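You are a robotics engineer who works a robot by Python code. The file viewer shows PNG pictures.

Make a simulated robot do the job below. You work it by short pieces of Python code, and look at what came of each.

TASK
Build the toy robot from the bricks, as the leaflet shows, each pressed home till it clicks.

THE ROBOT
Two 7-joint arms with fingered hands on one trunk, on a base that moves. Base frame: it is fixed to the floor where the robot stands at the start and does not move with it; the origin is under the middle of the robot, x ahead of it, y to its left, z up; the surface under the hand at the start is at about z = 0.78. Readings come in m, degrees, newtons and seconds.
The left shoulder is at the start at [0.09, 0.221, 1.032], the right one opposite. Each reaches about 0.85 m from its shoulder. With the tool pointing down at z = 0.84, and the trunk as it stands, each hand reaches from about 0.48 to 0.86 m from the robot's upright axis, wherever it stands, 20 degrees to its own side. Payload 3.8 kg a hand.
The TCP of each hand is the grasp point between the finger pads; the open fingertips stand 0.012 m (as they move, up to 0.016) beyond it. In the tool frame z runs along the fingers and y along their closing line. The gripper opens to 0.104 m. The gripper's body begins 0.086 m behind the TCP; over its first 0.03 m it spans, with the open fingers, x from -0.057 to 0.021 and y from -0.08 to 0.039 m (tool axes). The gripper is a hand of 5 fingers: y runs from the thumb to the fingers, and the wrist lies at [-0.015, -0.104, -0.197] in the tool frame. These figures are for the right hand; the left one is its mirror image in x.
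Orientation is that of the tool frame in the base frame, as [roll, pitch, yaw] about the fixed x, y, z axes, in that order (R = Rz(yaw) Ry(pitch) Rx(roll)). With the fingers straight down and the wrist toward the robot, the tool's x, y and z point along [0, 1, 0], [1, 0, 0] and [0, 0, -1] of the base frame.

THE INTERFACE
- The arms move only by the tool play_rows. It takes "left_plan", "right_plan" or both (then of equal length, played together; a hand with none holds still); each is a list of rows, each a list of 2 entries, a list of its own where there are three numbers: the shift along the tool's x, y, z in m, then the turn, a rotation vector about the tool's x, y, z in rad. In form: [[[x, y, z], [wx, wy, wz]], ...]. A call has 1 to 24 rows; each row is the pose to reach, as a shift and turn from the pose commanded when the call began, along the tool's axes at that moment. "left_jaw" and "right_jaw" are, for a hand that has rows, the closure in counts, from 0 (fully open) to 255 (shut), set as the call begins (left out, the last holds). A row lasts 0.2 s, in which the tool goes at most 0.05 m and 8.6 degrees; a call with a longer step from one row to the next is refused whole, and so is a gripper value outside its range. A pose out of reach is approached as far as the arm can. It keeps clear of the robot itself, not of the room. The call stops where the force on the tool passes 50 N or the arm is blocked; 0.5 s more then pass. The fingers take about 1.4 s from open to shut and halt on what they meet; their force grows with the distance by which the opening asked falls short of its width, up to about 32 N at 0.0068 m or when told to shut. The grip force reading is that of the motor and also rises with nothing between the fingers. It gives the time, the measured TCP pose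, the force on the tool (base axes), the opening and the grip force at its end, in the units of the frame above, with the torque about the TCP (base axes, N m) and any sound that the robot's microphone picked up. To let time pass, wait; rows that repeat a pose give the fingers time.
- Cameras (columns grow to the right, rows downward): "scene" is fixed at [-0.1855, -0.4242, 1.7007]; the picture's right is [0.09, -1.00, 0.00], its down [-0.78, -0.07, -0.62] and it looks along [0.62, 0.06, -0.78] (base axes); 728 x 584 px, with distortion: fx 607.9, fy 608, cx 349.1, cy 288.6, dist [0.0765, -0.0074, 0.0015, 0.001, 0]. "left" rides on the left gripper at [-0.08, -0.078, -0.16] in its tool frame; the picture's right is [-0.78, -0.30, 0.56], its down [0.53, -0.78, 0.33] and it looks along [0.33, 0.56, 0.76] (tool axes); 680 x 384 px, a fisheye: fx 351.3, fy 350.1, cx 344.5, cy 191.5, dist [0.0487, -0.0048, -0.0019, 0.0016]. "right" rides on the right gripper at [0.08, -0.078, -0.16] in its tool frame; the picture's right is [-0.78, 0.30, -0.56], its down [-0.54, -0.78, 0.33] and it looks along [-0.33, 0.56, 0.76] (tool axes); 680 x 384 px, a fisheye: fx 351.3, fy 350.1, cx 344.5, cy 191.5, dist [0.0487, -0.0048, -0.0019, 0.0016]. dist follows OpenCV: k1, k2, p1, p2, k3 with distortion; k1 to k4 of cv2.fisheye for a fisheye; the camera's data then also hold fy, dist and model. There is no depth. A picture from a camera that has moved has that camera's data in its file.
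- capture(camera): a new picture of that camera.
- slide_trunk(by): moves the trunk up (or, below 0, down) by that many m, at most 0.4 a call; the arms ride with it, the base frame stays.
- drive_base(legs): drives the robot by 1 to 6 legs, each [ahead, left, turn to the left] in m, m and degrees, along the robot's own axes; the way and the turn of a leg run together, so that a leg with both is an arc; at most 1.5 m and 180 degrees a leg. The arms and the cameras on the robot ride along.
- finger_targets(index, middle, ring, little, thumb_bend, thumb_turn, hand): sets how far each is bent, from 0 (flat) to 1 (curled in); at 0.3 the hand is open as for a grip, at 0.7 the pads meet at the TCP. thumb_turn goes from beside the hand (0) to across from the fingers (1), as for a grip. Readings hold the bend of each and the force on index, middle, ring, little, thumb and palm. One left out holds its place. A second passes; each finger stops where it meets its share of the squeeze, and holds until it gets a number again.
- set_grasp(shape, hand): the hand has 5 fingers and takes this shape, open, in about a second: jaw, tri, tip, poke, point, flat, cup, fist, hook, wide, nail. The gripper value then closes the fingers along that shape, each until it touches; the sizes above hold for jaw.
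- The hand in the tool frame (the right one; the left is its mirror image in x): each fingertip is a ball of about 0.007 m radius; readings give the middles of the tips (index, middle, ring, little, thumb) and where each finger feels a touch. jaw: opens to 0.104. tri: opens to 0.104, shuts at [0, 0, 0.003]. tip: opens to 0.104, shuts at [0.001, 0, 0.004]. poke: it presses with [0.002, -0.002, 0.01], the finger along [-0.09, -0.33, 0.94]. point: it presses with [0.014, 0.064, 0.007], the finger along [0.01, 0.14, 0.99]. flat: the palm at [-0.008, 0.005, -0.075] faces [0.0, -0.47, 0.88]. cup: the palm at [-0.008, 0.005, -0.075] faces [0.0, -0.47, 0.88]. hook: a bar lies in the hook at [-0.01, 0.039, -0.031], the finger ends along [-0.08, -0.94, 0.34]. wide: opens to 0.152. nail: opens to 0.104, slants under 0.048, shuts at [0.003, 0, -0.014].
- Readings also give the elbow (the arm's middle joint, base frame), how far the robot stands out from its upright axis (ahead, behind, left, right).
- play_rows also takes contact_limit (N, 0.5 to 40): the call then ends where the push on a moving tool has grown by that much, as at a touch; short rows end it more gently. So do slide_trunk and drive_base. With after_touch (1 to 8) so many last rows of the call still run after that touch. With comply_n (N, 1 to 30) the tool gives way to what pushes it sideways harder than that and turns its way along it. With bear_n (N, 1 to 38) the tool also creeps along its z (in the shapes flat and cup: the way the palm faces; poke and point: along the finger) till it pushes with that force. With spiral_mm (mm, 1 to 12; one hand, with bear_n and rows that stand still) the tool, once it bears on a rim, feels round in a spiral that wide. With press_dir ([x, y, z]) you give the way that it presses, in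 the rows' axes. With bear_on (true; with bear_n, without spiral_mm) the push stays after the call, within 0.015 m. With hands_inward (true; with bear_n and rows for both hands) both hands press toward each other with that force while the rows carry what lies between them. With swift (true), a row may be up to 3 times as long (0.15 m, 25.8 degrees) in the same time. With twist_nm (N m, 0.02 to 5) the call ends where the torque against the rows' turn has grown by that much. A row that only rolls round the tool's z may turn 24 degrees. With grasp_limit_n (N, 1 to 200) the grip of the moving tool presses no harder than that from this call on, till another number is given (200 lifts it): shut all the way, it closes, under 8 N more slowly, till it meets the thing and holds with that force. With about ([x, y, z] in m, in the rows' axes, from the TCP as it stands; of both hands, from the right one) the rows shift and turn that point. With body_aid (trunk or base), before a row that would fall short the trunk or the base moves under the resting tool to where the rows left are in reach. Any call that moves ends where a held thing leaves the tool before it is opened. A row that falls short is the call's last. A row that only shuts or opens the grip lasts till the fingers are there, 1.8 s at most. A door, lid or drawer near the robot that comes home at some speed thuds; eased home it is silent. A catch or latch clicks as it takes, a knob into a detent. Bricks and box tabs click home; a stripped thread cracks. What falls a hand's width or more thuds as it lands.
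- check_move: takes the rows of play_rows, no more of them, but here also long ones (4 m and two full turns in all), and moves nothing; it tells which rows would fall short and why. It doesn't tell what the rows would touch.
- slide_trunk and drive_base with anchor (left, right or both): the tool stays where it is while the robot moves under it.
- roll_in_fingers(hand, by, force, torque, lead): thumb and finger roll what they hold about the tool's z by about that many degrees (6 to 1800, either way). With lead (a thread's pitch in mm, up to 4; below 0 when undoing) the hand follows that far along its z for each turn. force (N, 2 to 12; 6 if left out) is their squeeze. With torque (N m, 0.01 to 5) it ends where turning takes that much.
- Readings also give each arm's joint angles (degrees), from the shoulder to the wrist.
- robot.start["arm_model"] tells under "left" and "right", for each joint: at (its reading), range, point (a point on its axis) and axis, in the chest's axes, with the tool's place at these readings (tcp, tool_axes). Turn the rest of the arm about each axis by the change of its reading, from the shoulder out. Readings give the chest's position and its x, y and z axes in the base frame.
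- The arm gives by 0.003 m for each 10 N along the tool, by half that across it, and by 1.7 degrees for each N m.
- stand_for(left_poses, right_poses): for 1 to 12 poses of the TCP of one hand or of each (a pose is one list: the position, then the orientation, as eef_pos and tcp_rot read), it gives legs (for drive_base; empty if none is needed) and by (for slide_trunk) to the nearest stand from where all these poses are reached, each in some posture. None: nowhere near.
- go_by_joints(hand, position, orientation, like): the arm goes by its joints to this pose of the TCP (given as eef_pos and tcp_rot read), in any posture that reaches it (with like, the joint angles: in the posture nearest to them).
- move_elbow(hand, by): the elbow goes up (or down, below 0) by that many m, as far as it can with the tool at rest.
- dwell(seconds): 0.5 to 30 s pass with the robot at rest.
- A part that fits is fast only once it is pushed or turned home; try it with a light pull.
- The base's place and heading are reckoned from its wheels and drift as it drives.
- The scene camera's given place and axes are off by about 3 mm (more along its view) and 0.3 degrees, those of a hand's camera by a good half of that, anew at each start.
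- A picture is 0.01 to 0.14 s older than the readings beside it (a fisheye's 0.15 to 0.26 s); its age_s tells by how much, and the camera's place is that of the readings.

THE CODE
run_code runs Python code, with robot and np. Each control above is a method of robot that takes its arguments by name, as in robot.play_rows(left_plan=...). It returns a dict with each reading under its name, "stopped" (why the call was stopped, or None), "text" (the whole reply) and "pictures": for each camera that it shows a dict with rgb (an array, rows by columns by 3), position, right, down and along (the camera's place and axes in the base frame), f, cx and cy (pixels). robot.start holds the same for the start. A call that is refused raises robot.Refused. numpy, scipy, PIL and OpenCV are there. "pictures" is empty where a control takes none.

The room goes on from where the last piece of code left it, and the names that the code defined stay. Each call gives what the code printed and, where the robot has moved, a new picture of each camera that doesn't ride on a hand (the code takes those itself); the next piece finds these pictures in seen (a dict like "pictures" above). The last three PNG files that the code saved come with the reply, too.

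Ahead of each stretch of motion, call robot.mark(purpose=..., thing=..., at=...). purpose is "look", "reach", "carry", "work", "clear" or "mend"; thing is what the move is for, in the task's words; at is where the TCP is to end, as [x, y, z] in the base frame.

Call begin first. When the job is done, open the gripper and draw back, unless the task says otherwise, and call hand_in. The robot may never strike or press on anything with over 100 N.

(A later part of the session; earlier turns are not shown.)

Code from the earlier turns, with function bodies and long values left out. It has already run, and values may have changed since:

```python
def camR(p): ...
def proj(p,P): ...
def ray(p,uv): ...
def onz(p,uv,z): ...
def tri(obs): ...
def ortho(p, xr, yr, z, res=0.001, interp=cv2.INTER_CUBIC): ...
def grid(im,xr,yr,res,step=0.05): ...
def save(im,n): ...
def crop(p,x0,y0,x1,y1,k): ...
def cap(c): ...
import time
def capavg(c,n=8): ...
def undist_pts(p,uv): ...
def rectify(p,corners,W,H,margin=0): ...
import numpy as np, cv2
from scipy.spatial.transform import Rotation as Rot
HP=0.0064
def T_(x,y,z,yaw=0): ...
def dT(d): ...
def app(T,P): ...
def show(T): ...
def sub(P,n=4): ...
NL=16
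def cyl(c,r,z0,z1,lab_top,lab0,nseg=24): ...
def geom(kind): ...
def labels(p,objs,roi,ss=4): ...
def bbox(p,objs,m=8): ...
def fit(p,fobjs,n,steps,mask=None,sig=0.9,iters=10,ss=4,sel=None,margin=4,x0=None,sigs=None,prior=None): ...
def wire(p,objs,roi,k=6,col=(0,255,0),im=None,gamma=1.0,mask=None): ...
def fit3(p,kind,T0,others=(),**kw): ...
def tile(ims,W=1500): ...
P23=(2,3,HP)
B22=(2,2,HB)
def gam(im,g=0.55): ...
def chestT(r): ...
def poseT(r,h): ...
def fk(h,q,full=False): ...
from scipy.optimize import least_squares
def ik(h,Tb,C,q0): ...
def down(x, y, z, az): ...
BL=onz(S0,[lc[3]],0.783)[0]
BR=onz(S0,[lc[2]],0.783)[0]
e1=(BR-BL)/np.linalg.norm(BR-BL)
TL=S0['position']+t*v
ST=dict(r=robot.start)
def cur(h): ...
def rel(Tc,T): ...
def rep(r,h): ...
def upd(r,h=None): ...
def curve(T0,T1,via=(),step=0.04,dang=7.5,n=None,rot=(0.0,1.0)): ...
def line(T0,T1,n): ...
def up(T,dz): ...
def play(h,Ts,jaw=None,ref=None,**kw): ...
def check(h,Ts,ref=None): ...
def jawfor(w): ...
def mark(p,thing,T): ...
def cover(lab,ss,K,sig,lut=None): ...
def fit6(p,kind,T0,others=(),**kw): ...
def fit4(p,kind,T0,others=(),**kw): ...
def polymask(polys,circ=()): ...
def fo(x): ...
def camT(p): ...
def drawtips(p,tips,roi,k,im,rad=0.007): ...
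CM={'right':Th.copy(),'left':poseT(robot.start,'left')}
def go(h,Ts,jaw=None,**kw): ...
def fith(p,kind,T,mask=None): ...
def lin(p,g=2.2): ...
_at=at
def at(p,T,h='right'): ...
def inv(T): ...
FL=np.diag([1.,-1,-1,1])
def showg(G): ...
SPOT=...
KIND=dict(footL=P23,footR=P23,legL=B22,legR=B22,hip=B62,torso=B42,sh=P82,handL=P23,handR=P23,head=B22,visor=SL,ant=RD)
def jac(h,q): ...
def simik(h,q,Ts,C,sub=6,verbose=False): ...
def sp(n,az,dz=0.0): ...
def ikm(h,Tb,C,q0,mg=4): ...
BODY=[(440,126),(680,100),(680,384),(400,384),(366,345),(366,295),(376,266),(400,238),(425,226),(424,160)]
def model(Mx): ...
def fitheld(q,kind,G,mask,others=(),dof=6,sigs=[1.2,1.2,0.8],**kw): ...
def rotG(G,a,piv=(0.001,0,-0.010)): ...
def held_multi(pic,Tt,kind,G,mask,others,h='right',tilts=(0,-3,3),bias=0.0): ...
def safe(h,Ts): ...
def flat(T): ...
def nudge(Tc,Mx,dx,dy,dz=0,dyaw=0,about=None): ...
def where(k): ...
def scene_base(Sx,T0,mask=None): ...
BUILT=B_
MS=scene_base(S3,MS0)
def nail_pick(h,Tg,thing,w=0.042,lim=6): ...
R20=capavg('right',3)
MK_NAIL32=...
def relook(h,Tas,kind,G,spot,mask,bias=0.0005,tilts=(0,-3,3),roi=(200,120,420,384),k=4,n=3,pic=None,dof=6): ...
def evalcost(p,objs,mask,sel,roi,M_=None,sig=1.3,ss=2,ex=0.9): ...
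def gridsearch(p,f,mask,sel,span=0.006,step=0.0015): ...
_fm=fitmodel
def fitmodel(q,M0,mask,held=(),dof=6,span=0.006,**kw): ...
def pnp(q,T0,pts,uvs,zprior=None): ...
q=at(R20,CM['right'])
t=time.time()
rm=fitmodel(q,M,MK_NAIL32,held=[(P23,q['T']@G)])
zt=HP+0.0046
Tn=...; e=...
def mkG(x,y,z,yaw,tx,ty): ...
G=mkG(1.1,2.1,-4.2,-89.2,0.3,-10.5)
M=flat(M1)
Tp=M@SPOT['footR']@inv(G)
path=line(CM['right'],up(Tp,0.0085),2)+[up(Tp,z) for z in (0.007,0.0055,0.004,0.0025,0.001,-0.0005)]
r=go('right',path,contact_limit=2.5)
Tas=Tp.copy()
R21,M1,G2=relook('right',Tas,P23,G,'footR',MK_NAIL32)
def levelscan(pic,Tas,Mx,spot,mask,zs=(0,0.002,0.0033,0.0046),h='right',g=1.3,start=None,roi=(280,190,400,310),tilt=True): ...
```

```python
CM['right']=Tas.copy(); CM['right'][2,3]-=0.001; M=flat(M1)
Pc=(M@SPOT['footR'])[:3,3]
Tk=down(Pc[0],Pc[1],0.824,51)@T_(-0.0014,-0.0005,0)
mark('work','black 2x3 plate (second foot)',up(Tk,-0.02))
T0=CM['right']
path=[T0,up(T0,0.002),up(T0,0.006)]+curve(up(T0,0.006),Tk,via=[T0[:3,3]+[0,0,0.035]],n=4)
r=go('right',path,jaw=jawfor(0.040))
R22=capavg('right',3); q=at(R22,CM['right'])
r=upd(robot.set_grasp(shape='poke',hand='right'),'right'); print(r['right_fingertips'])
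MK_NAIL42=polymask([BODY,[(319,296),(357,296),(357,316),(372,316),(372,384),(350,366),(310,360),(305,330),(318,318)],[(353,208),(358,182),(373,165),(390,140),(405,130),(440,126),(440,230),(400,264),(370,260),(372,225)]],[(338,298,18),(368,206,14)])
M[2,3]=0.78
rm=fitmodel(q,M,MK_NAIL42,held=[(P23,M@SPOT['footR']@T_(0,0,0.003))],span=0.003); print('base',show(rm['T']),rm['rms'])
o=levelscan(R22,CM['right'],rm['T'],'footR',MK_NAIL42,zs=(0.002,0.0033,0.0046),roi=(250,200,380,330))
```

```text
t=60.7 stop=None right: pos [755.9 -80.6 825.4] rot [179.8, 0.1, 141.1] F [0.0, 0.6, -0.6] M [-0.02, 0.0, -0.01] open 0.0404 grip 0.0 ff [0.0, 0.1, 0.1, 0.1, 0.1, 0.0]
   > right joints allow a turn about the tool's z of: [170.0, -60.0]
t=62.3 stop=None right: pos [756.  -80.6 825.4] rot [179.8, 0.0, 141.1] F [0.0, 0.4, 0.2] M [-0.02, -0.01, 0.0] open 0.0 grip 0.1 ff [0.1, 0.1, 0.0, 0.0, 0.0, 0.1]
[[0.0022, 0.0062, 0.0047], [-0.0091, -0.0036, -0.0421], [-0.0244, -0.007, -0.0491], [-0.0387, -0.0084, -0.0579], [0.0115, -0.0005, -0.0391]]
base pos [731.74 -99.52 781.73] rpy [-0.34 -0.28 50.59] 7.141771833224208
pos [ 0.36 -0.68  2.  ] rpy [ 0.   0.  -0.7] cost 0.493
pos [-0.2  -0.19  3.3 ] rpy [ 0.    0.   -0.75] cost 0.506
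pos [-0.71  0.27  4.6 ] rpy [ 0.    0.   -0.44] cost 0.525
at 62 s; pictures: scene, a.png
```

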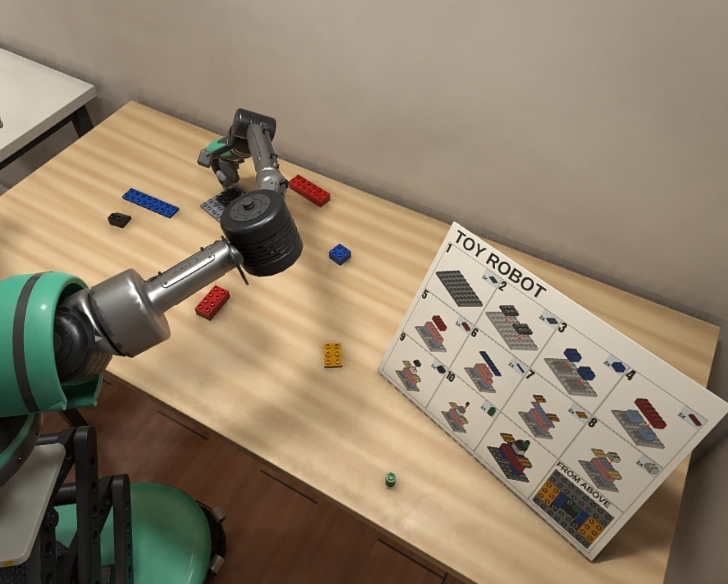

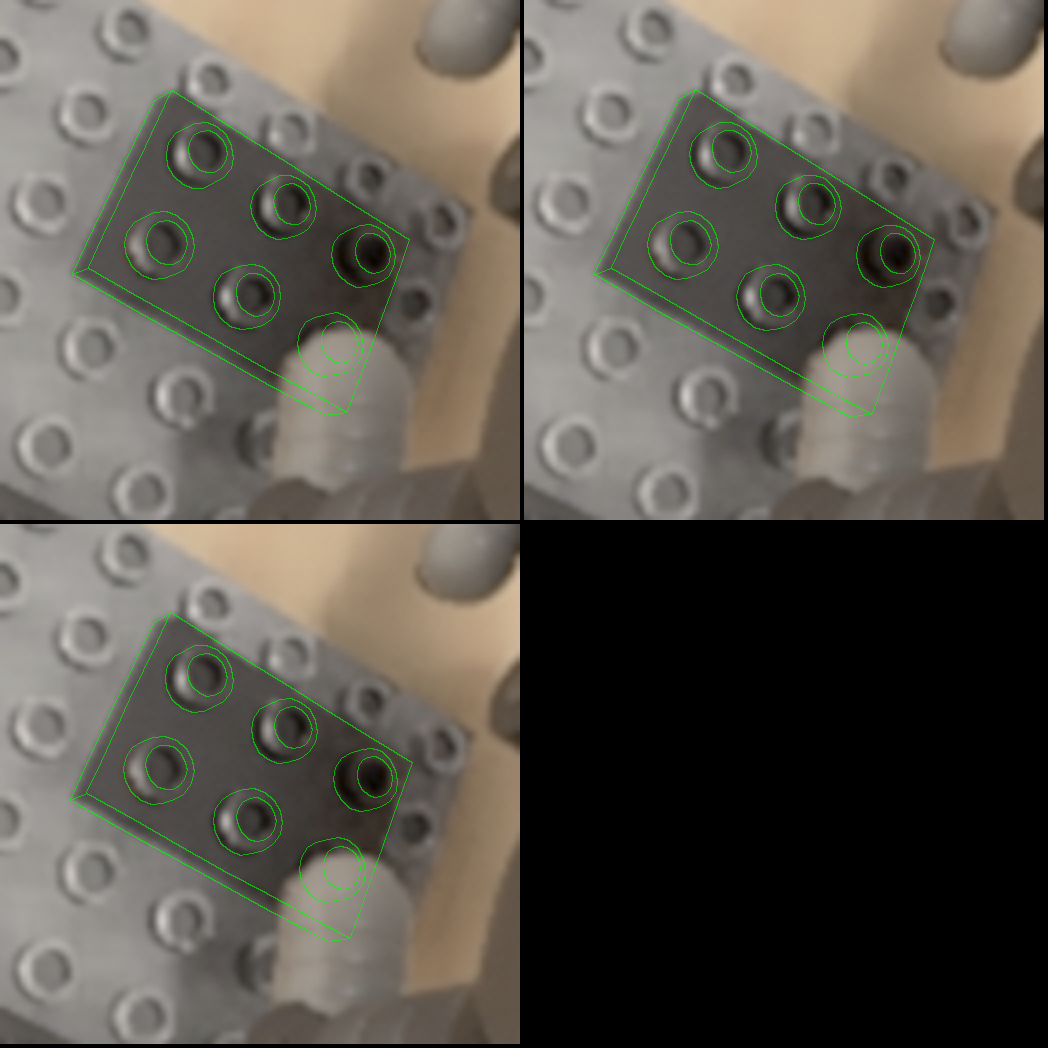

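```python
M=flat(rm['T']); M[2,3]=0.78
Pc=(M@SPOT['footR'])[:3,3]
Tk=down(Pc[0],Pc[1],0.8125,51)@T_(-0.0014,-0.0005,0)
r=go('right',curve(CM['right'],Tk,via=[Tk[:3,3]+[0,0,0.006]],n=3)); print(r['right_fingertips'][0])
r=go('right',[Tk]*7,bear_n=20,press_dir=[0,0,1]); print(r.get('right_touch'),r['right_fingertips'][0])
def sync(h,k=0.00058):
    r=ST['r']; CM[h][2,3]=r[h+'_eef_pos'][2]-k*max(r[h+'_wrist_force'][2],0)
sync('right'); print(show(CM['right']))
```

```text
t=63.4 stop=None right: pos [759.2 -80.9 813.6] rot [179.8, 0.1, 141.2] F [-0.6, -0.5, 1.6] M [0.01, 0.01, -0.04] open 0.0 grip 0.1 ff [0.0, 0.0, 0.0, 0.0, 0.1, 0.1]
   > right joints allow a turn about the tool's z of: [170.0, -60.0]
[0.0026, 0.0012, 0.0032]
t=65.3 stop=None right: pos [761.9 -77.2 808.5] rot [178.9, 0.2, 140.9] F [1.5, 0.5, 20.8] M [0.1, 0.03, -0.02] open 0.0 grip 0.0 ff [20.8, 0.0, 0.0, 0.0, 0.1, 0.0]
   > right joints allow a turn about the tool's z of: [30.0, -60.0]
   !! commanded pose uncertain
[[0.0046, 0.0026, 0.0102], None, None, None, None] [0.0022, -0.0009, 0.0019]
pos [759.01 -81.15 796.44] rpy [180.   0. 141.]
at 65 s; pictures: scene
```

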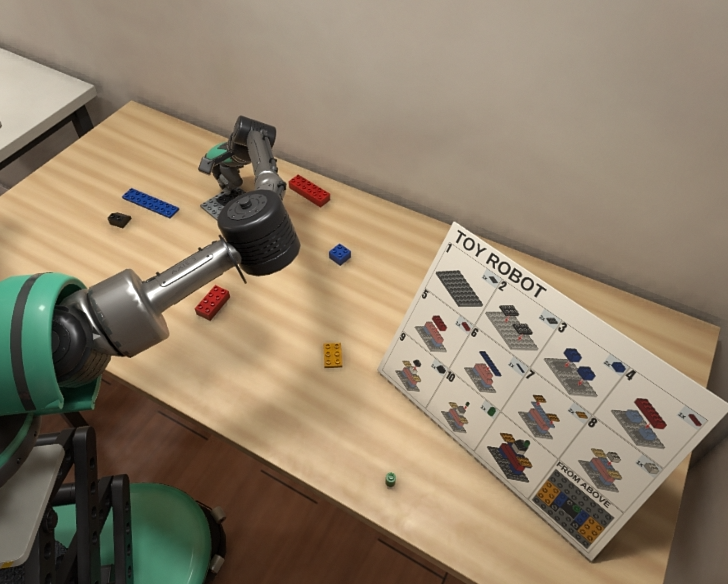

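```python
R23=capavg('right',3); Tas=cur('right'); q=at(R23,Tas)
MK_POKE2=polymask([[(317,256),(330,238),(345,222),(362,200),(425,135),(680,100),(680,384),(380,384),(352,340),(345,305),(330,290),(328,275)]])
M0=T_(0.003,0.003,0)@M
rm=fitmodel(q,M0,MK_POKE2,held=[(P23,M0@SPOT['footR']@T_(0,0,0.002))],span=0.0045); print('base',show(rm['T']),rm['rms'])
o=levelscan(R23,Tas,rm['T'],'footR',MK_POKE2,zs=(0,0.0015,0.003,0.0046),roi=(250,190,380,320))
save(tile([gam(crop(q,230,160,420,350,4),0.6),wire(q,model(rm['T'])+[(P23,rm['T']@SPOT['footR'])],(230,160,420,350),4,gamma=0.6)],1600),'b.png')
```

```text
base pos [731.22 -98.89 780.52] rpy [ 0.89  0.24 50.58] 6.618179775146298
pos [ 1.05 -0.91 -0.  ] rpy [0.   0.   1.61] cost 0.516
pos [ 0.11 -0.41  1.5 ] rpy [0.   0.   1.41] cost 0.535
pos [-0.65  0.07  3.  ] rpy [0.   0.   1.72] cost 0.551
pos [-0.59  0.6   4.6 ] rpy [0. 0. 2.] cost 0.589
at 65 s; pictures: a.png, b.png
```

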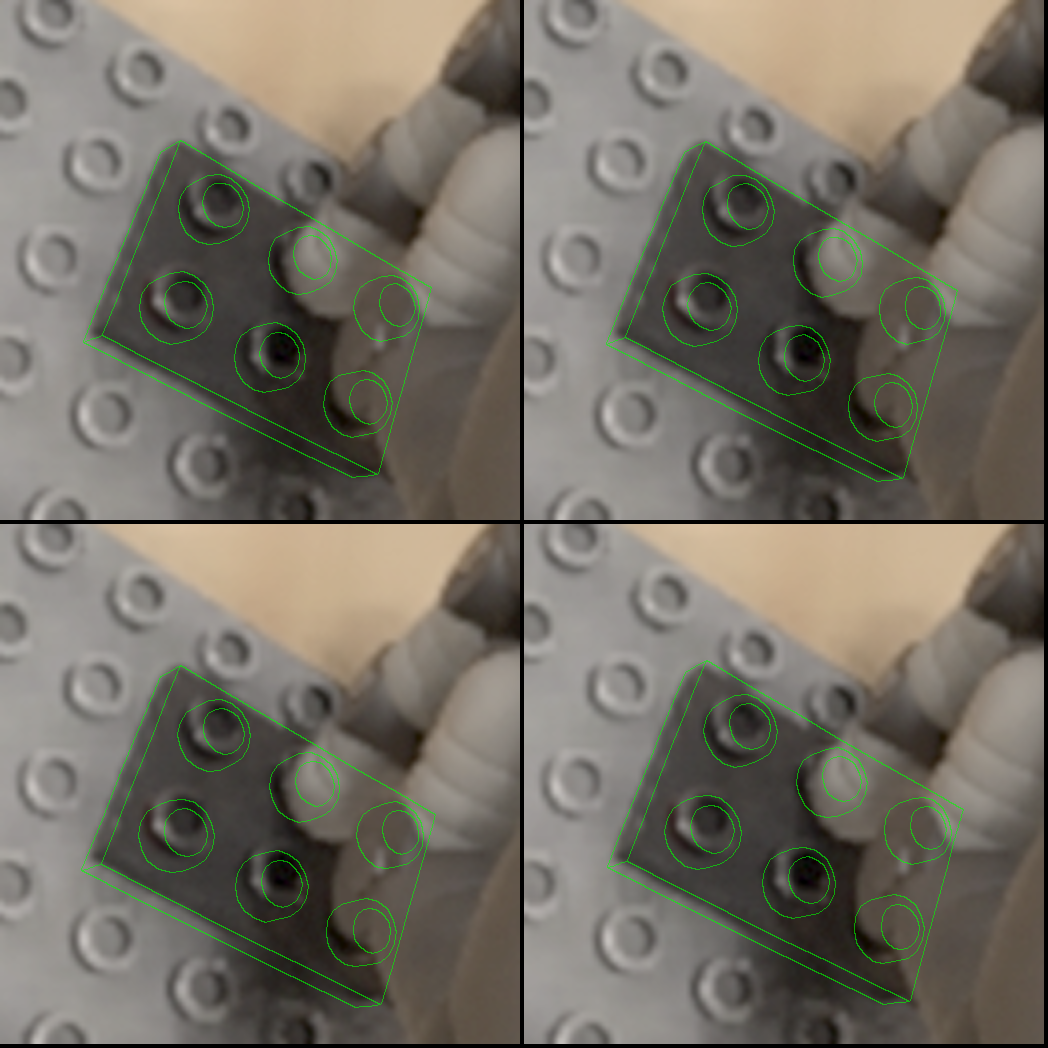

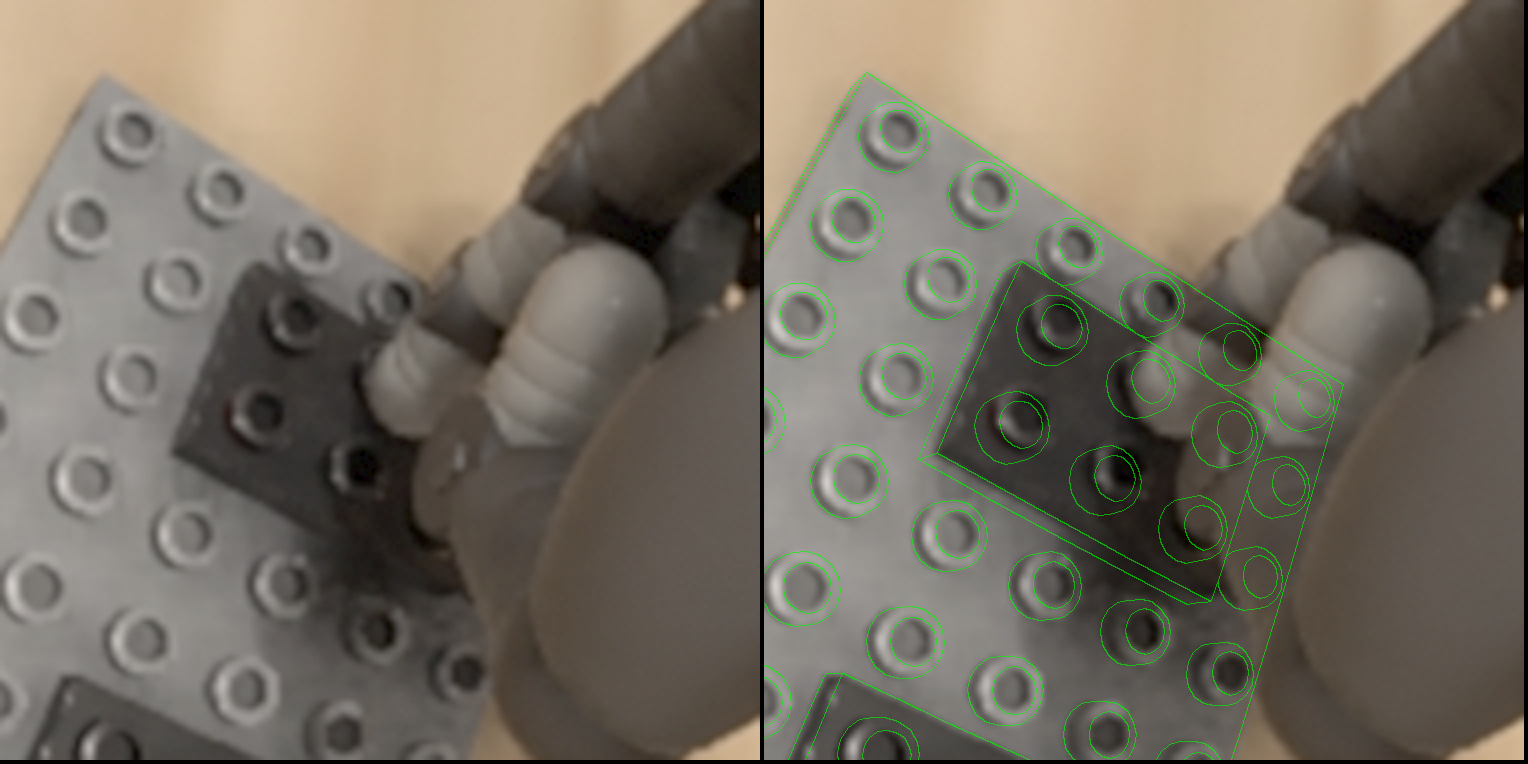

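```python
M=flat(rm['T']); M[2,3]=0.78
mark('mend','black 2x3 plate (second foot)',up(Tk,-0.008))
Tk2=Tk@T_(-0.002,-0.0065,0)
T0=CM['right']
path=[up(T0,0.008),up(T0,0.017),up(Tk2,0.003),up(Tk2,0.0)]
r=go('right',path); print(r.get('right_touch'),r['right_fingertips'][0])
r=go('right',[Tk2]*7,bear_n=20,press_dir=[0,0,1]); print(r.get('right_touch'),r['right_fingertips'][0])
sync('right')
R24=capavg('right',3); save(gam(crop(R24,230,160,420,350,4),0.6),'b.png')
```

```text
t=66.5 stop=None right: pos [756.  -86.7 811. ] rot [-180.0, -0.1, 141.0] F [0.0, 0.2, 0.7] M [0.0, 0.01, 0.0] open 0.0 grip 0.0 ff [0.0, 0.0, 0.0, 0.1, 0.0, 0.0]
   > right joints allow a turn about the tool's z of: [170.0, -60.0]
None [0.0022, -0.0009, 0.0019]
t=68.4 stop=None right: pos [758.7 -84.5 803.2] rot [179.4, 0.3, 141.0] F [2.0, -0.5, 18.8] M [0.0, 0.05, -0.04] open 0.0 grip 0.2 ff [18.8, 0.1, 0.0, 0.0, 0.0, 0.0]
   > right joints allow a turn about the tool's z of: [30.0, -50.0]
   > heard: click
   !! commanded pose uncertain
[[0.0028, -0.0038, 0.0063], None, None, None, None] [0.004, -0.0034, 0.0018]
at 68 s; pictures: scene, b.png
```

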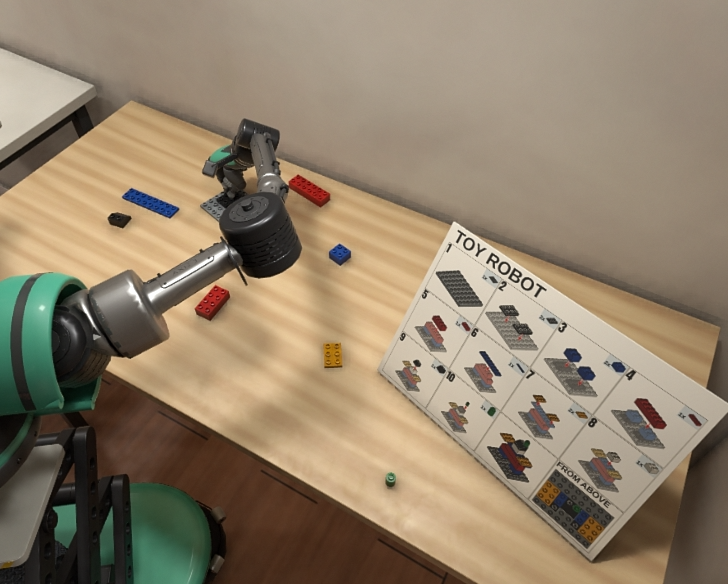

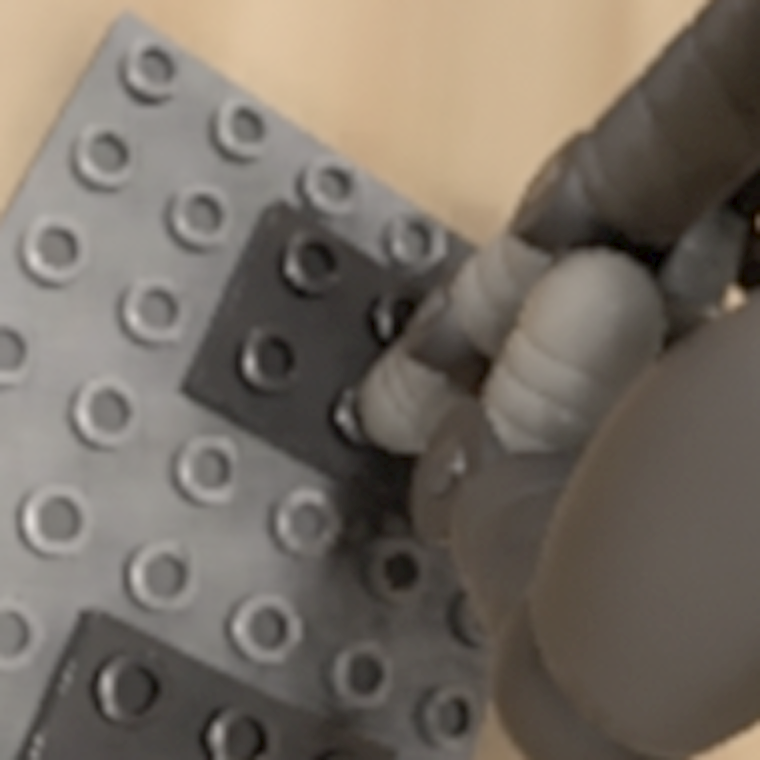

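```python
BUILT=['footL','footR']
nb=np.cross([0,0,1],e1); nb=nb if nb@(TL-BL)>0 else -nb
BK=BL+nb*0.21; 
def tri_pts(A,B,Cc,n=14): return np.array([A+(B-A)*i/n+(Cc-A)*j/n for i in range(n+1) for j in range(n+1-i)])
sec=tri_pts(BL,TL,BK); LEAF=np.concatenate([sec+e1*s for s in np.linspace(0,np.linalg.norm(BR-BL),22)])+np.r_[0.003,0.003,0]
from scipy.spatial import cKDTree
LT=cKDTree(LEAF)
def clear(h,path,show_=False):
    C=chestT(ST['r']); o=simik(h,ST['r'][h+'_joint angles'],path,C,sub=3); res=[]
    for (qq,e,P),T in zip(o,path):
        S_,E_,W_=P[1],P[3],P[5]; sg=-1 if h=='left' else 1
        items=[(S_+(E_-S_)*t,0.06) for t in np.linspace(0.3,1,5)]+[(E_+(W_-E_)*t,0.045) for t in np.linspace(0,1,8)]+[(E_,0.07),(W_,0.065),(app(T,[-0.015*sg,-0.05,-0.13]),0.055),(app(T,[-0.015*sg,-0.01,-0.08]),0.055),(app(T,[0.08*sg,-0.078,-0.165]),0.03)]
        dl=min(LT.query(p)[0]-rad for p,rad in items)
        dt=min(np.hypot(max(p[2]-0.78,0),max(0.27-(0.905*p[0]-0.426*p[1]),0))-rad for p,rad in items[:15])
        res.append((dl,dt,e))
        if show_: print(np.round(qq),round(e,1),np.round(E_,3),round(dl,3),round(dt,3))
    res=np.array(res); print(f'{len(path)} rows; leaflet {res[:,0].min():.3f} table {res[:,1].min():.3f} short {res[:,2].max():.1f} end q {np.round(o[-1][0])}')
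    return res[:,0].min()>0.02 and res[:,1].min()>0.02 and res[:,2].max()<1 and safe(h,path)
Tb=where('blueB'); Th=down(Tb[0,3],Tb[1,3],0.835,52.6)
path=curve(CM['right'],Th,via=[CM['right'][:3,3]+[0,0,0.08],(0.68,-0.23,0.88),Th[:3,3]+[0,0,0.035]])
if clear('right',path):
    mark('reach','blue 2x2 brick (first leg)',up(Th,-0.04))
    r=go('right',path); print(r['right_joint angles'],r['right_elbow'])
    r=upd(robot.set_grasp(shape='tri',hand='right'),'right')
    R25=capavg('right',3); save(crop(R25,0,0,680,384,2),'r.png')
```

```text
11 rows; leaflet 0.066 table 0.149 short 0.0 end q [-26.  79.  52.  71. 114. -83. -68.]
t=71.0 stop=None right: pos [ 621.  -334.1  832.6] rot [179.8, 0.0, 142.8] F [-0.9, 0.6, -0.7] M [-0.01, 0.0, 0.0] open 0.0 grip 0.0 ff [0.0, 0.0, 0.1, 0.0, 0.0, 0.1]
   > right joints allow a turn about the tool's z of: [240.0, -70.0]
[-25.1, 78.6, 52.5, 70.9, 113.0, -83.2, -68.7] [0.2649, -0.3105, 0.9955]
t=71.9 stop=None right: pos [ 621.2 -334.1  832.8] rot [179.9, 0.0, 142.8] F [0.3, -0.4, 0.0] M [0.02, 0.01, 0.0] open 0.0952 grip 0.0 ff [0.0, 0.0, 0.0, 0.1, 0.0, 0.1]
at 72 s; pictures: scene, r.png
```

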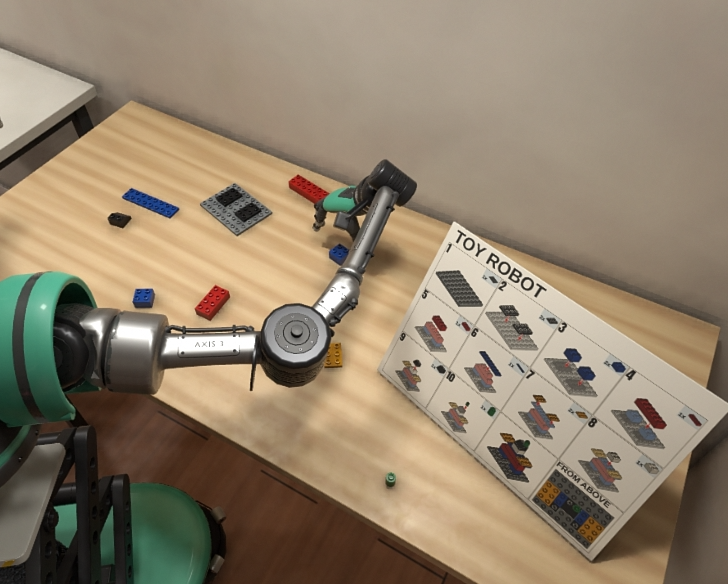

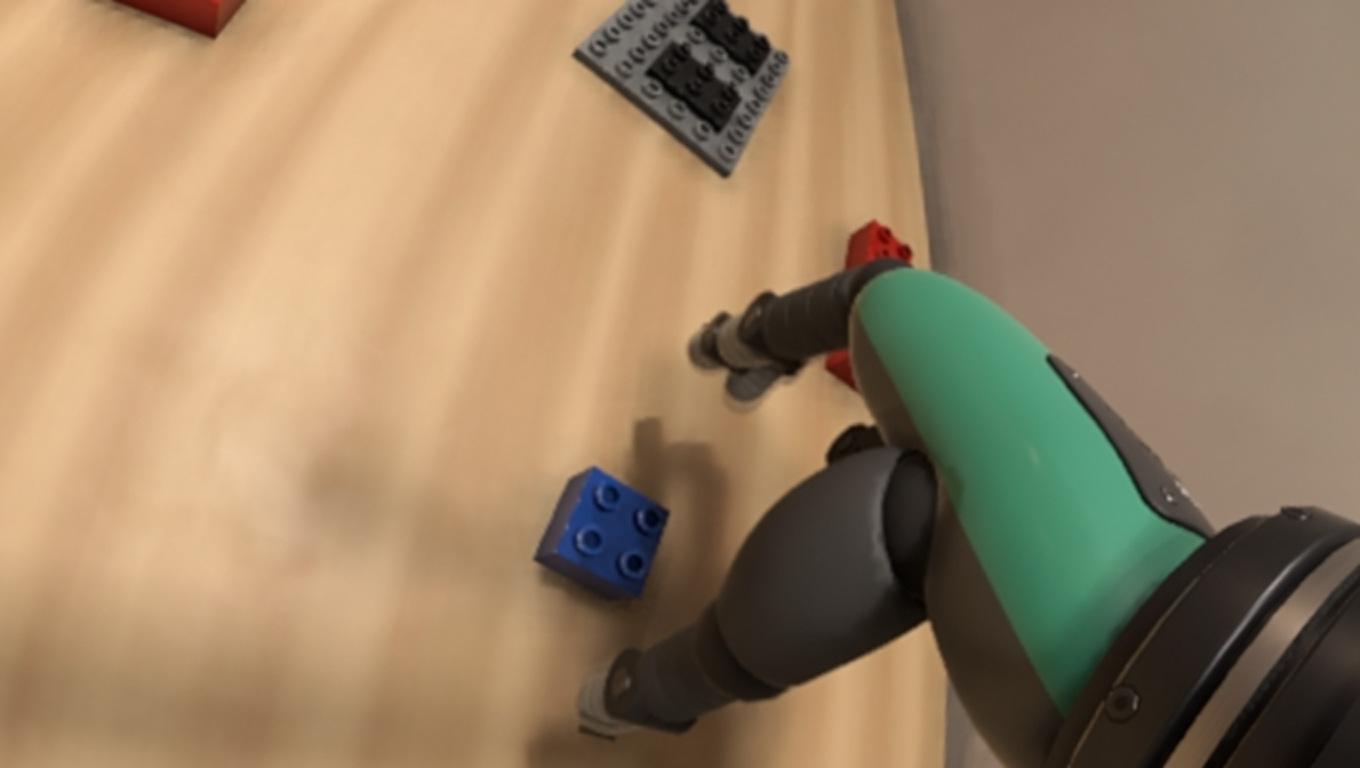

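```python
def yawof(T): return np.degrees(np.arctan2(T[1,0],T[0,0]))
def locate(pic,h,kind,T0,mask=None,k=5):
    q=at(pic,CM[h],h); rr=fit3(q,kind,T0,mask=mask); r4=fit4(q,kind,rr['T'],sigs=[1.2,1],mask=mask); print('3dof',show(rr['T']),round(rr['rms'],1),'| 4dof',show(r4['T']))
    save(wire(q,rr['objs'],rr['roi'],k,gamma=0.6),'a.png'); return rr['T'],r4['T']
CM['right'][2,3]=0.833
Tb,Tb4=locate(R25,'right',B22,where('blueB'))
S4=capavg('scene',2); MS=scene_base(S4,MS); print('scene base',show(MS))
```

```text
3dof pos [ 621.37 -333.03  780.  ] rpy [ 0.    0.   52.79] 4.4 | 4dof pos [ 621.61 -332.98  779.54] rpy [ 0.    0.   52.78]
scene base pos [731.65 -94.24 780.  ] rpy [ 0.    0.   50.02]
at 72 s; pictures: a.png
```

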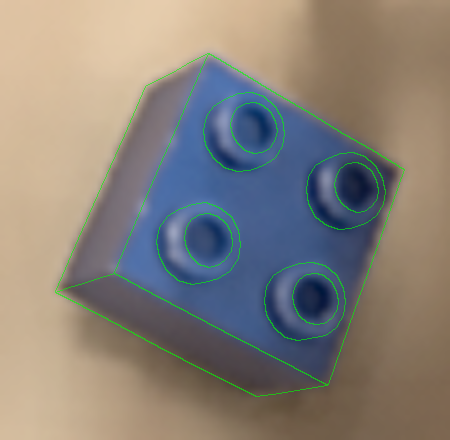

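```python
def fromscene(MS): return T_(MS[0,3]+0.0027,MS[1,3]-0.0033,0.78,yawof(MS)+0.2)
M=fromscene(MS)
def tri_pick(h,Tb,az,thing,z=0.795,w=0.046,lim=25,off=(0.0008,0.0003)):
    Tg=down(Tb[0,3],Tb[1,3],z,az)@T_(off[0],off[1],0)
    mark('reach',thing,Tg)
    r=go(h,curve(CM[h],Tg,via=[Tg[:3,3]+[0,0,0.03]],n=6),jaw=jawfor(w))
    if abs(r[h+'_wrist_force'][2])>2.5 or r['stopped']: print('touching?'); return None
    r=go(h,[Tg],jaw=255,grasp_limit_n=lim); print(r.get(h+'_touch'),r[h+'_fingertips']); return r
r=tri_pick('right',Tb,yawof(Tb),'blue 2x2 brick (first leg)')
R26=capavg('right',3); save(gam(crop(R26,260,160,440,360,5),0.6),'b.png')
```

```text
t=73.7 stop=None right: pos [ 622.3 -333.3  795.5] rot [179.9, 0.0, 142.8] F [-0.5, -0.9, -0.1] M [-0.04, -0.01, -0.01] open 0.0447 grip 0.0 ff [0.0, 0.0, 0.0, 0.0, 0.0, 0.0]
   > right joints allow a turn about the tool's z of: [240.0, -90.0]
t=75.2 stop=None right: pos [ 622.2 -331.8  795.4] rot [179.9, 0.0, 142.8] F [0.1, -0.3, 0.1] M [-0.02, -0.01, -0.03] open 0.0247 grip 25.1 ff [11.9, 11.4, 0.1, 0.1, 23.4, 0.0]
   > right joints allow a turn about the tool's z of: [240.0, -90.0]
[[0.0087, 0.0164, 0.0037], [-0.009, 0.0153, 0.0039], None, None, [0.0006, -0.0155, 0.0035]] [[0.009, 0.0197, 0.0034], [-0.0088, 0.0203, 0.0038], [-0.0253, -0.0069, -0.0606], [-0.0362, -0.0076, -0.0662], [-0.0003, -0.0218, 0.0027]]
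at 75 s; pictures: scene, b.png
```

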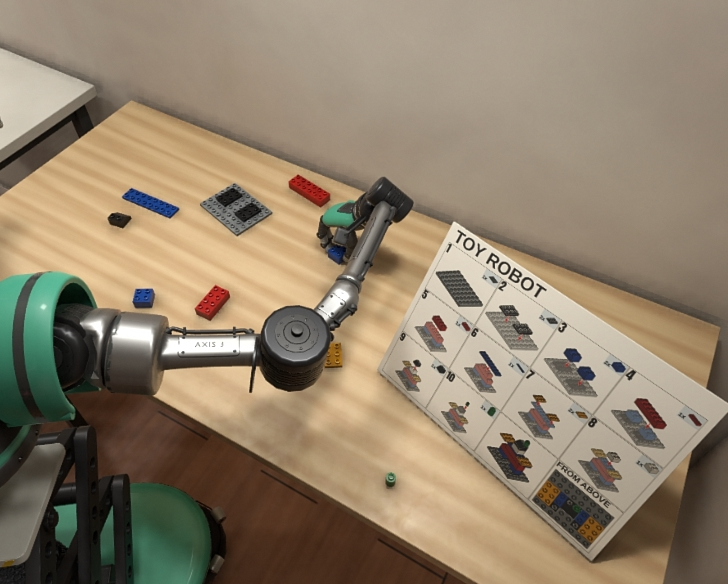

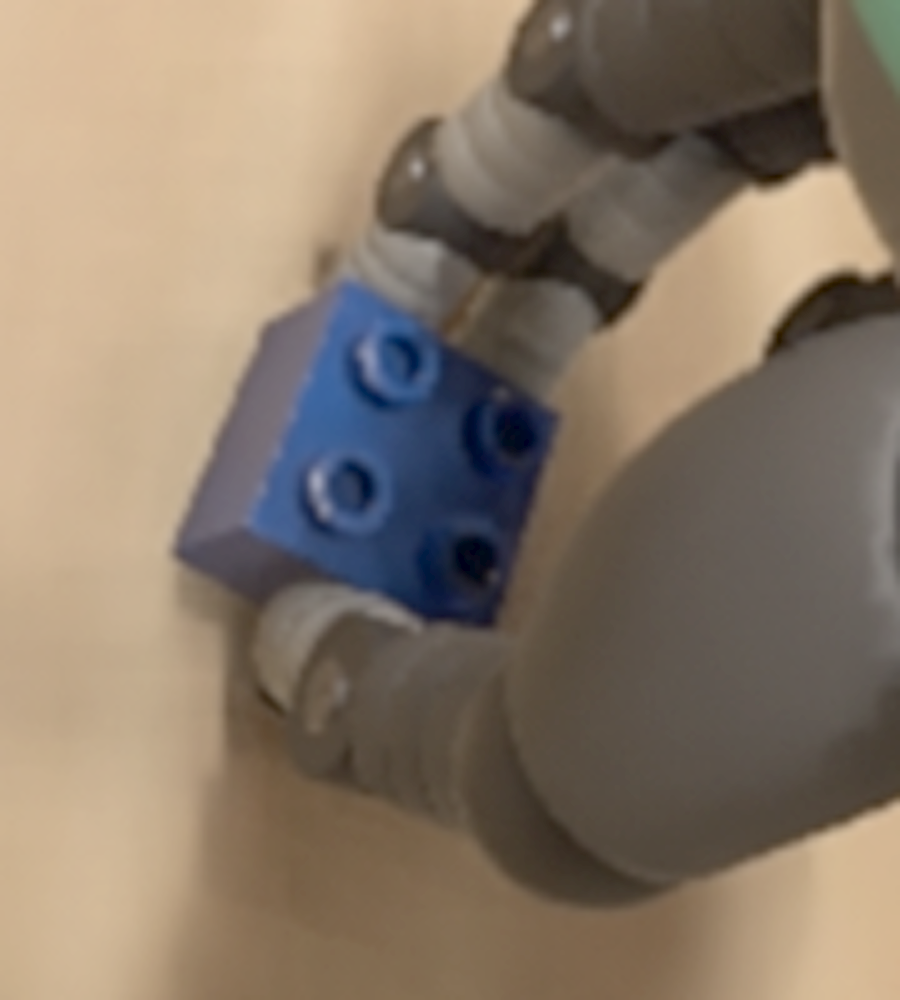

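```python
THUMB32=[(309,290),(313,279),(322,274),(338,277),(346,282),(361,283),(364,270),(379,247),(400,232),(412,224),(414,216),(440,210),(440,384),(400,345),(365,338),(350,326),(320,316)]
FING32=[(325,215),(333,203),(333,192),(345,181),(359,169),(364,156),(395,140),(440,126),(440,200),(410,198),(390,220),(378,228),(370,240)]
MK_TRI32=polymask([BODY[:3]+[(440,384),(424,160)],THUMB32,FING32])
q=at(R26,CM['right'])
rr=fit3(q,B22,Tb,mask=MK_TRI32); G=inv(CM['right'])@rr['T']; print(showg(G),rr['rms'])
G6=held_multi(R26,CM['right'],B22,G,MK_TRI32,(),tilts=(0,))
def carry_path(h,Tv,zc,lift=0.02,step=0.04,rot=(0.0,1.0)):
    T0=CM[h]; a=T0[:3,3]; b=Tv[:3,3]
    return curve(T0,Tv,via=[[a[0],a[1],max(zc,a[2]+lift)],[(a[0]+b[0])/2,(a[1]+b[1])/2,zc+0.01],[b[0],b[1],max(zc,b[2]+0.03)]],step=step,rot=rot)
Tp=M@SPOT['legR']@inv(G); Tv=up(Tp,0.0046+0.005)
path=carry_path('right',Tv,0.875)
print(np.round([T[:3,3] for T in path],3).tolist())
if clear('right',path):
    mark('carry','blue 2x2 brick (first leg)',Tp)
    r=go('right',path); print(r.get('right_touch'))
    R27,M1,G2=relook('right',CM['right'],B22,G,'legR',MK_TRI32,tilts=(0,),bias=0)
```

```text
in tool [-0.48  2.51 15.  ] yaw -89.25 tilt about tool x 0.00, about tool y -0.00 6.632318904951197
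  g1.3 in tool [-1.51  2.91 16.14] yaw -90.11 tilt about tool x 0.57, about tool y -1.90 0.878
  g2.2 in tool [-0.85  2.12 14.47] yaw -90.08 tilt about tool x 0.52, about tool y -1.98 0.405
[[0.621, -0.332, 0.803], [0.623, -0.328, 0.826], [0.633, -0.309, 0.856], [0.648, -0.279, 0.873], [0.666, -0.245, 0.879], [0.683, -0.211, 0.88], [0.701, -0.177, 0.88], [0.718, -0.143, 0.877], [0.735, -0.109, 0.868], [0.749, -0.083, 0.847], [0.753, -0.075, 0.825], [0.753, -0.075, 0.817]]
12 rows; leaflet 0.062 table 0.142 short 0.0 end q [-43. 113.  45.  82. 128. -45. -40.]
t=78.1 stop=None right: pos [753.9 -75.  816.6] rot [179.9, -0.1, 139.8] F [0.3, -1.1, -0.3] M [0.01, 0.0, 0.02] open 0.0241 grip 25.1 ff [11.2, 11.5, 0.1, 0.0, 22.7, 0.1]
   > right joints allow a turn about the tool's z of: [170.0, -60.0]
[[0.0089, 0.0154, 0.0038], [-0.009, 0.0161, 0.004], None, None, [-0.0002, -0.0162, 0.0028]]
base pos [733.52 -97.04 779.38] rpy [ 0.34  0.14 49.94] 5.6
  g1.3 in tool [ 0.02  1.71 14.31] yaw -90.09 tilt about tool x 1.20, about tool y 0.96 0.856
  g2.2 in tool [-0.88  3.52 15.84] yaw -88.94 tilt about tool x -1.11, about tool y 0.44 0.321
held vs spot pos [ 1.1  -1.07  9.47] rpy [ 0.07 -1.26  0.6 ]
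at 78 s; pictures: scene, a.png
```

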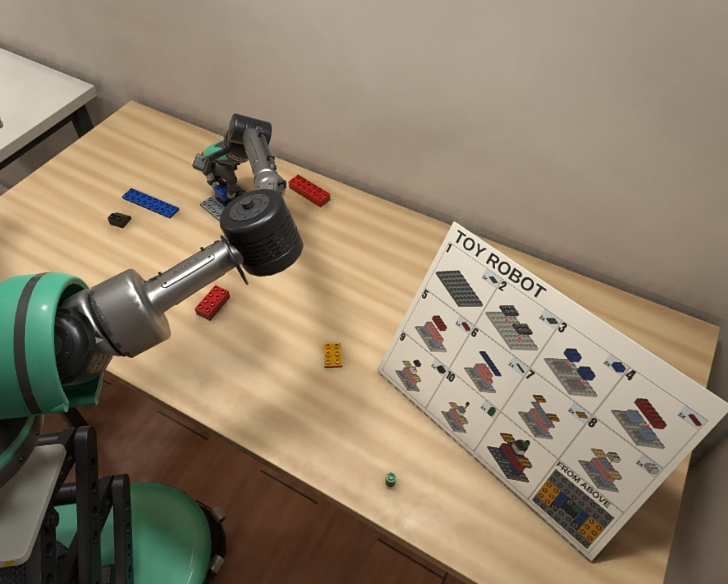

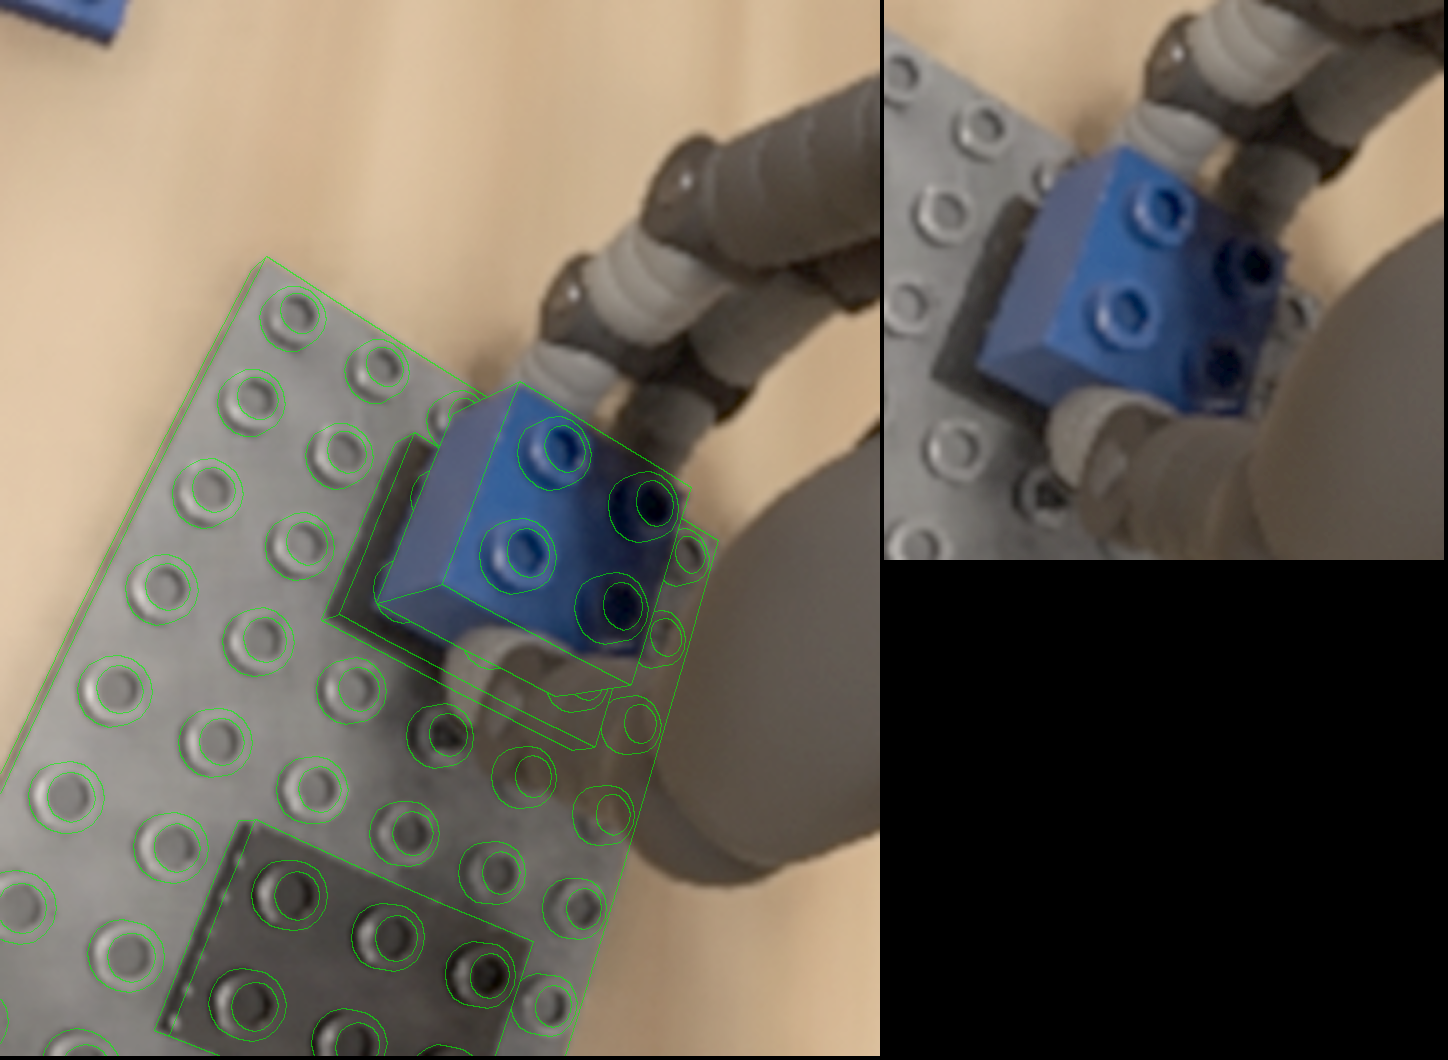

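```python
def held3(pic,Tas,kind,G,mask,others,h='right'):
    Gs=[]
    for g in (1.3,2.2):
        qq=lin(_at(pic,Tas,h),g); f=lambda x:[(kind,Tas@T_(x[0],x[1],0)@G@T_(0,0,0,np.degrees(x[2])))]+list(others)
        rr=fit(qq,f,3,[2e-4,2e-4,2e-4/(max(kind[:2])*0.008)],mask=mask,sel=[0],sigs=[1.2,1.2,.8],smin=10,margin=3); Gs.append(rr['x']); print('  3dof',g,showg(inv(Tas)@rr['objs'][0][1]),round(rr['cost'],3))
    x=np.mean(Gs,0); return T_(x[0],x[1],0)@G@T_(0,0,0,np.degrees(x[2]))
def touchdown(h,Tp,lim=3,top=0.0065):
    path=[up(Tp,top+0.001),up(Tp,top)]+[up(Tp,z) for z in np.arange(top-0.0015,-0.0021,-0.0015)]
    r=go(h,path,contact_limit=lim); CM[h]=Tp.copy(); sync(h); print('above home by',round((r[h+'_eef_pos'][2]-Tp[2,3])*1000,1)); return r
G=held3(R27,CM['right'],B22,G,MK_TRI32,model(M1)); M=flat(M1); M[2,3]=0.7796
print('offset',show(inv(M1@SPOT['legR'])@CM['right']@G))
Tp=M@SPOT['legR']@inv(G); mark('work','blue 2x2 brick (first leg)',Tp)
r=touchdown('right',Tp)
def look2(h,kind,G,spot,mask,Tas=None,span=0.003,roi=(200,120,420,384),k=4,dof=6):
    if Tas is None: Tas=CM[h].copy(); Tas[2,3]=cur(h)[2,3]
    pic=capavg(h,3); q=at(pic,Tas,h); rm=fitmodel(q,M,mask,held=[(kind,Tas@G)],span=span,dof=dof); print('base',show(rm['T']),round(rm['rms'],1))
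    Gn=held3(pic,Tas,kind,G,mask,model(rm['T']),h); print('held vs spot',show(inv(rm['T']@SPOT[spot])@Tas@Gn))
    save(wire(q,model(rm['T'])+[(kind,Tas@Gn)],roi,k,gamma=0.6),'a.png'); return pic,rm['T'],Gn
R28,M1,G2=look2('right',B22,G,'legR',MK_TRI32,roi=(230,170,410,350))
```

```text
3dof 1.3 in tool [-0.55  2.62 15.  ] yaw -89.45 tilt about tool x 0.00, about tool y -0.00 0.867
  3dof 2.2 in tool [-0.65  2.58 15.  ] yaw -89.74 tilt about tool x 0.00, about tool y -0.00 0.316
offset pos [ 0.18 -0.79 10.31] rpy [-0.34 -0.14 -0.06]
t=79.9 stop=stopped in row 7 (right hand): the force on the tool changed by as much as was asked; the commanded pose now lies on the row's line, as far along as the tool got right: pos [751.6 -74.6 810.4] rot [179.8, 0.0, 139.8] F [-0.4, -0.3, 0.9] M [-0.02, -0.01, -0.03] open 0.0242 grip 24.9 ff [11.5, 11.6, 0.1, 0.0, 22.8, 0.1]
   > right joints allow a turn about the tool's z of: [170.0, -70.0]
   > stopped in row 7 (right hand): the force on the tool changed by as much as was asked; the commanded pose now lies on the row's line, as far along as the tool got
   !! commanded pose uncertain
above home by 3.0
base pos [734.03 -98.03 779.29] rpy [ 0.57  0.24 50.01] 6.0
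  3dof 1.3 in tool [-0.58  2.43 15.  ] yaw -89.98 tilt about tool x 0.00, about tool y -0.00 0.905
  3dof 2.2 in tool [-0.6  2.4 15. ] yaw -89.97 tilt about tool x 0.00, about tool y -0.00 0.336
held vs spot pos [0.19 1.17 3.43] rpy [-0.56 -0.25 -0.45]
at 80 s; pictures: scene, a.png
```

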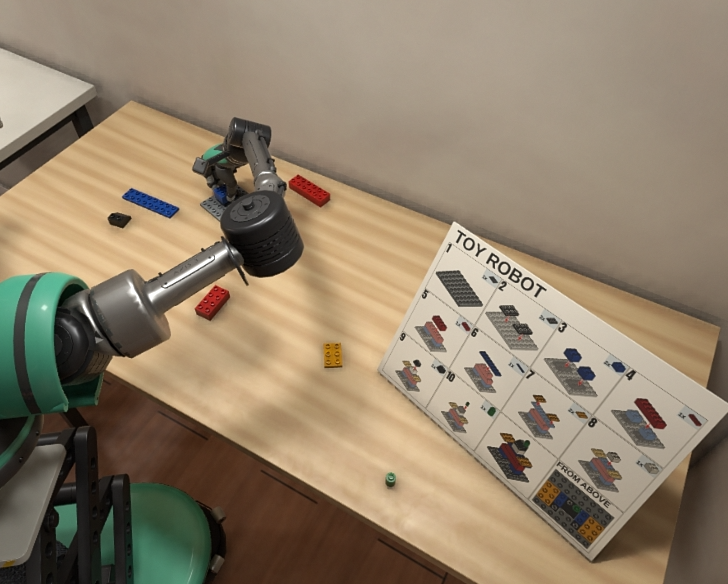

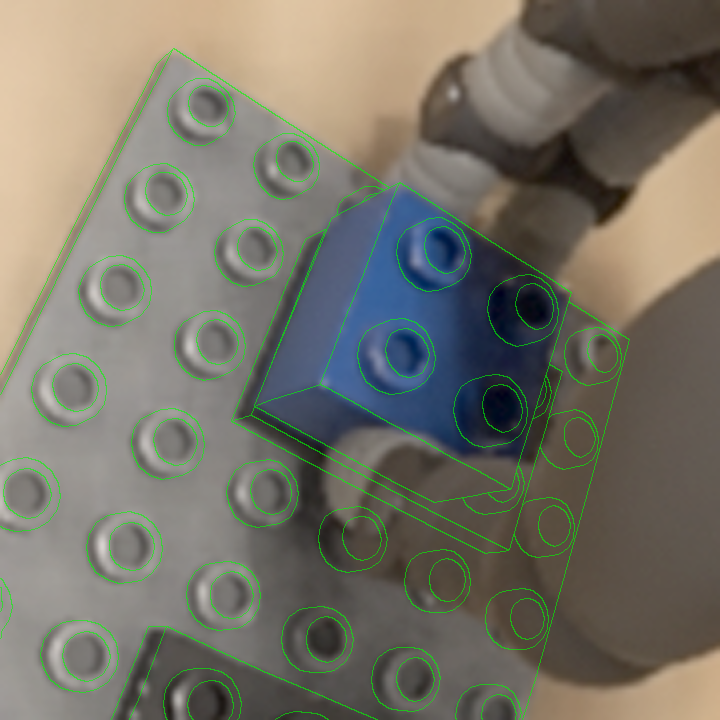

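```python
def press(h,F,Tn=None,n=6,lean=(-0.18,-0.2),**kw):
    Tn=CM[h] if Tn is None else Tn
    d=CM[h][:3,:3].T@np.array([lean[0],lean[1],-1.0]); d/=np.linalg.norm(d)
    r=go(h,[Tn]*n,bear_n=F,press_dir=[float(a) for a in d],**kw); print(r.get(h+'_touch'))
    z0=CM[h][2,3]; CM[h]=Tn.copy(); sync(h); dz=z0-CM[h][2,3]; CM[h][0,3]+=lean[0]*dz; CM[h][1,3]+=lean[1]*dz
    return r
M=flat(M1); M[2,3]=0.7796; G=G2
r=press('right',20,nudge(CM['right'],M,0,-0.0008))
R29,M1,G2=look2('right',B22,G,'legR',MK_TRI32,Tas=cur('right'),roi=(230,170,410,350))
```

```text
t=81.2 stop=None right: pos [751.4 -74.6 810.6] rot [179.2, 0.2, 139.7] F [1.4, 0.9, 19.6] M [0.03, 0.03, -0.02] open 0.0246 grip 24.6 ff [15.3, 13.4, 0.1, 0.0, 26.8, 0.1]
   > right joints allow a turn about the tool's z of: [170.0, -70.0]
   !! commanded pose uncertain
[[0.0083, 0.0165, 0.004], [-0.0078, 0.0152, 0.003], None, None, [0.0022, -0.0162, 0.0028]]
base pos [733.64 -98.07 780.91] rpy [ 1.23  0.16 50.24] 5.8
  3dof 1.3 in tool [-0.24  2.86 15.  ] yaw -93.35 tilt about tool x 0.00, about tool y -0.00 0.91
  3dof 2.2 in tool [-0.27  2.8  15.  ] yaw -93.54 tilt about tool x 0.00, about tool y -0.00 0.324
held vs spot pos [0.4  1.34 2.  ] rpy [-1.37 -1.06 -3.96]
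at 81 s; pictures: scene, a.png
```

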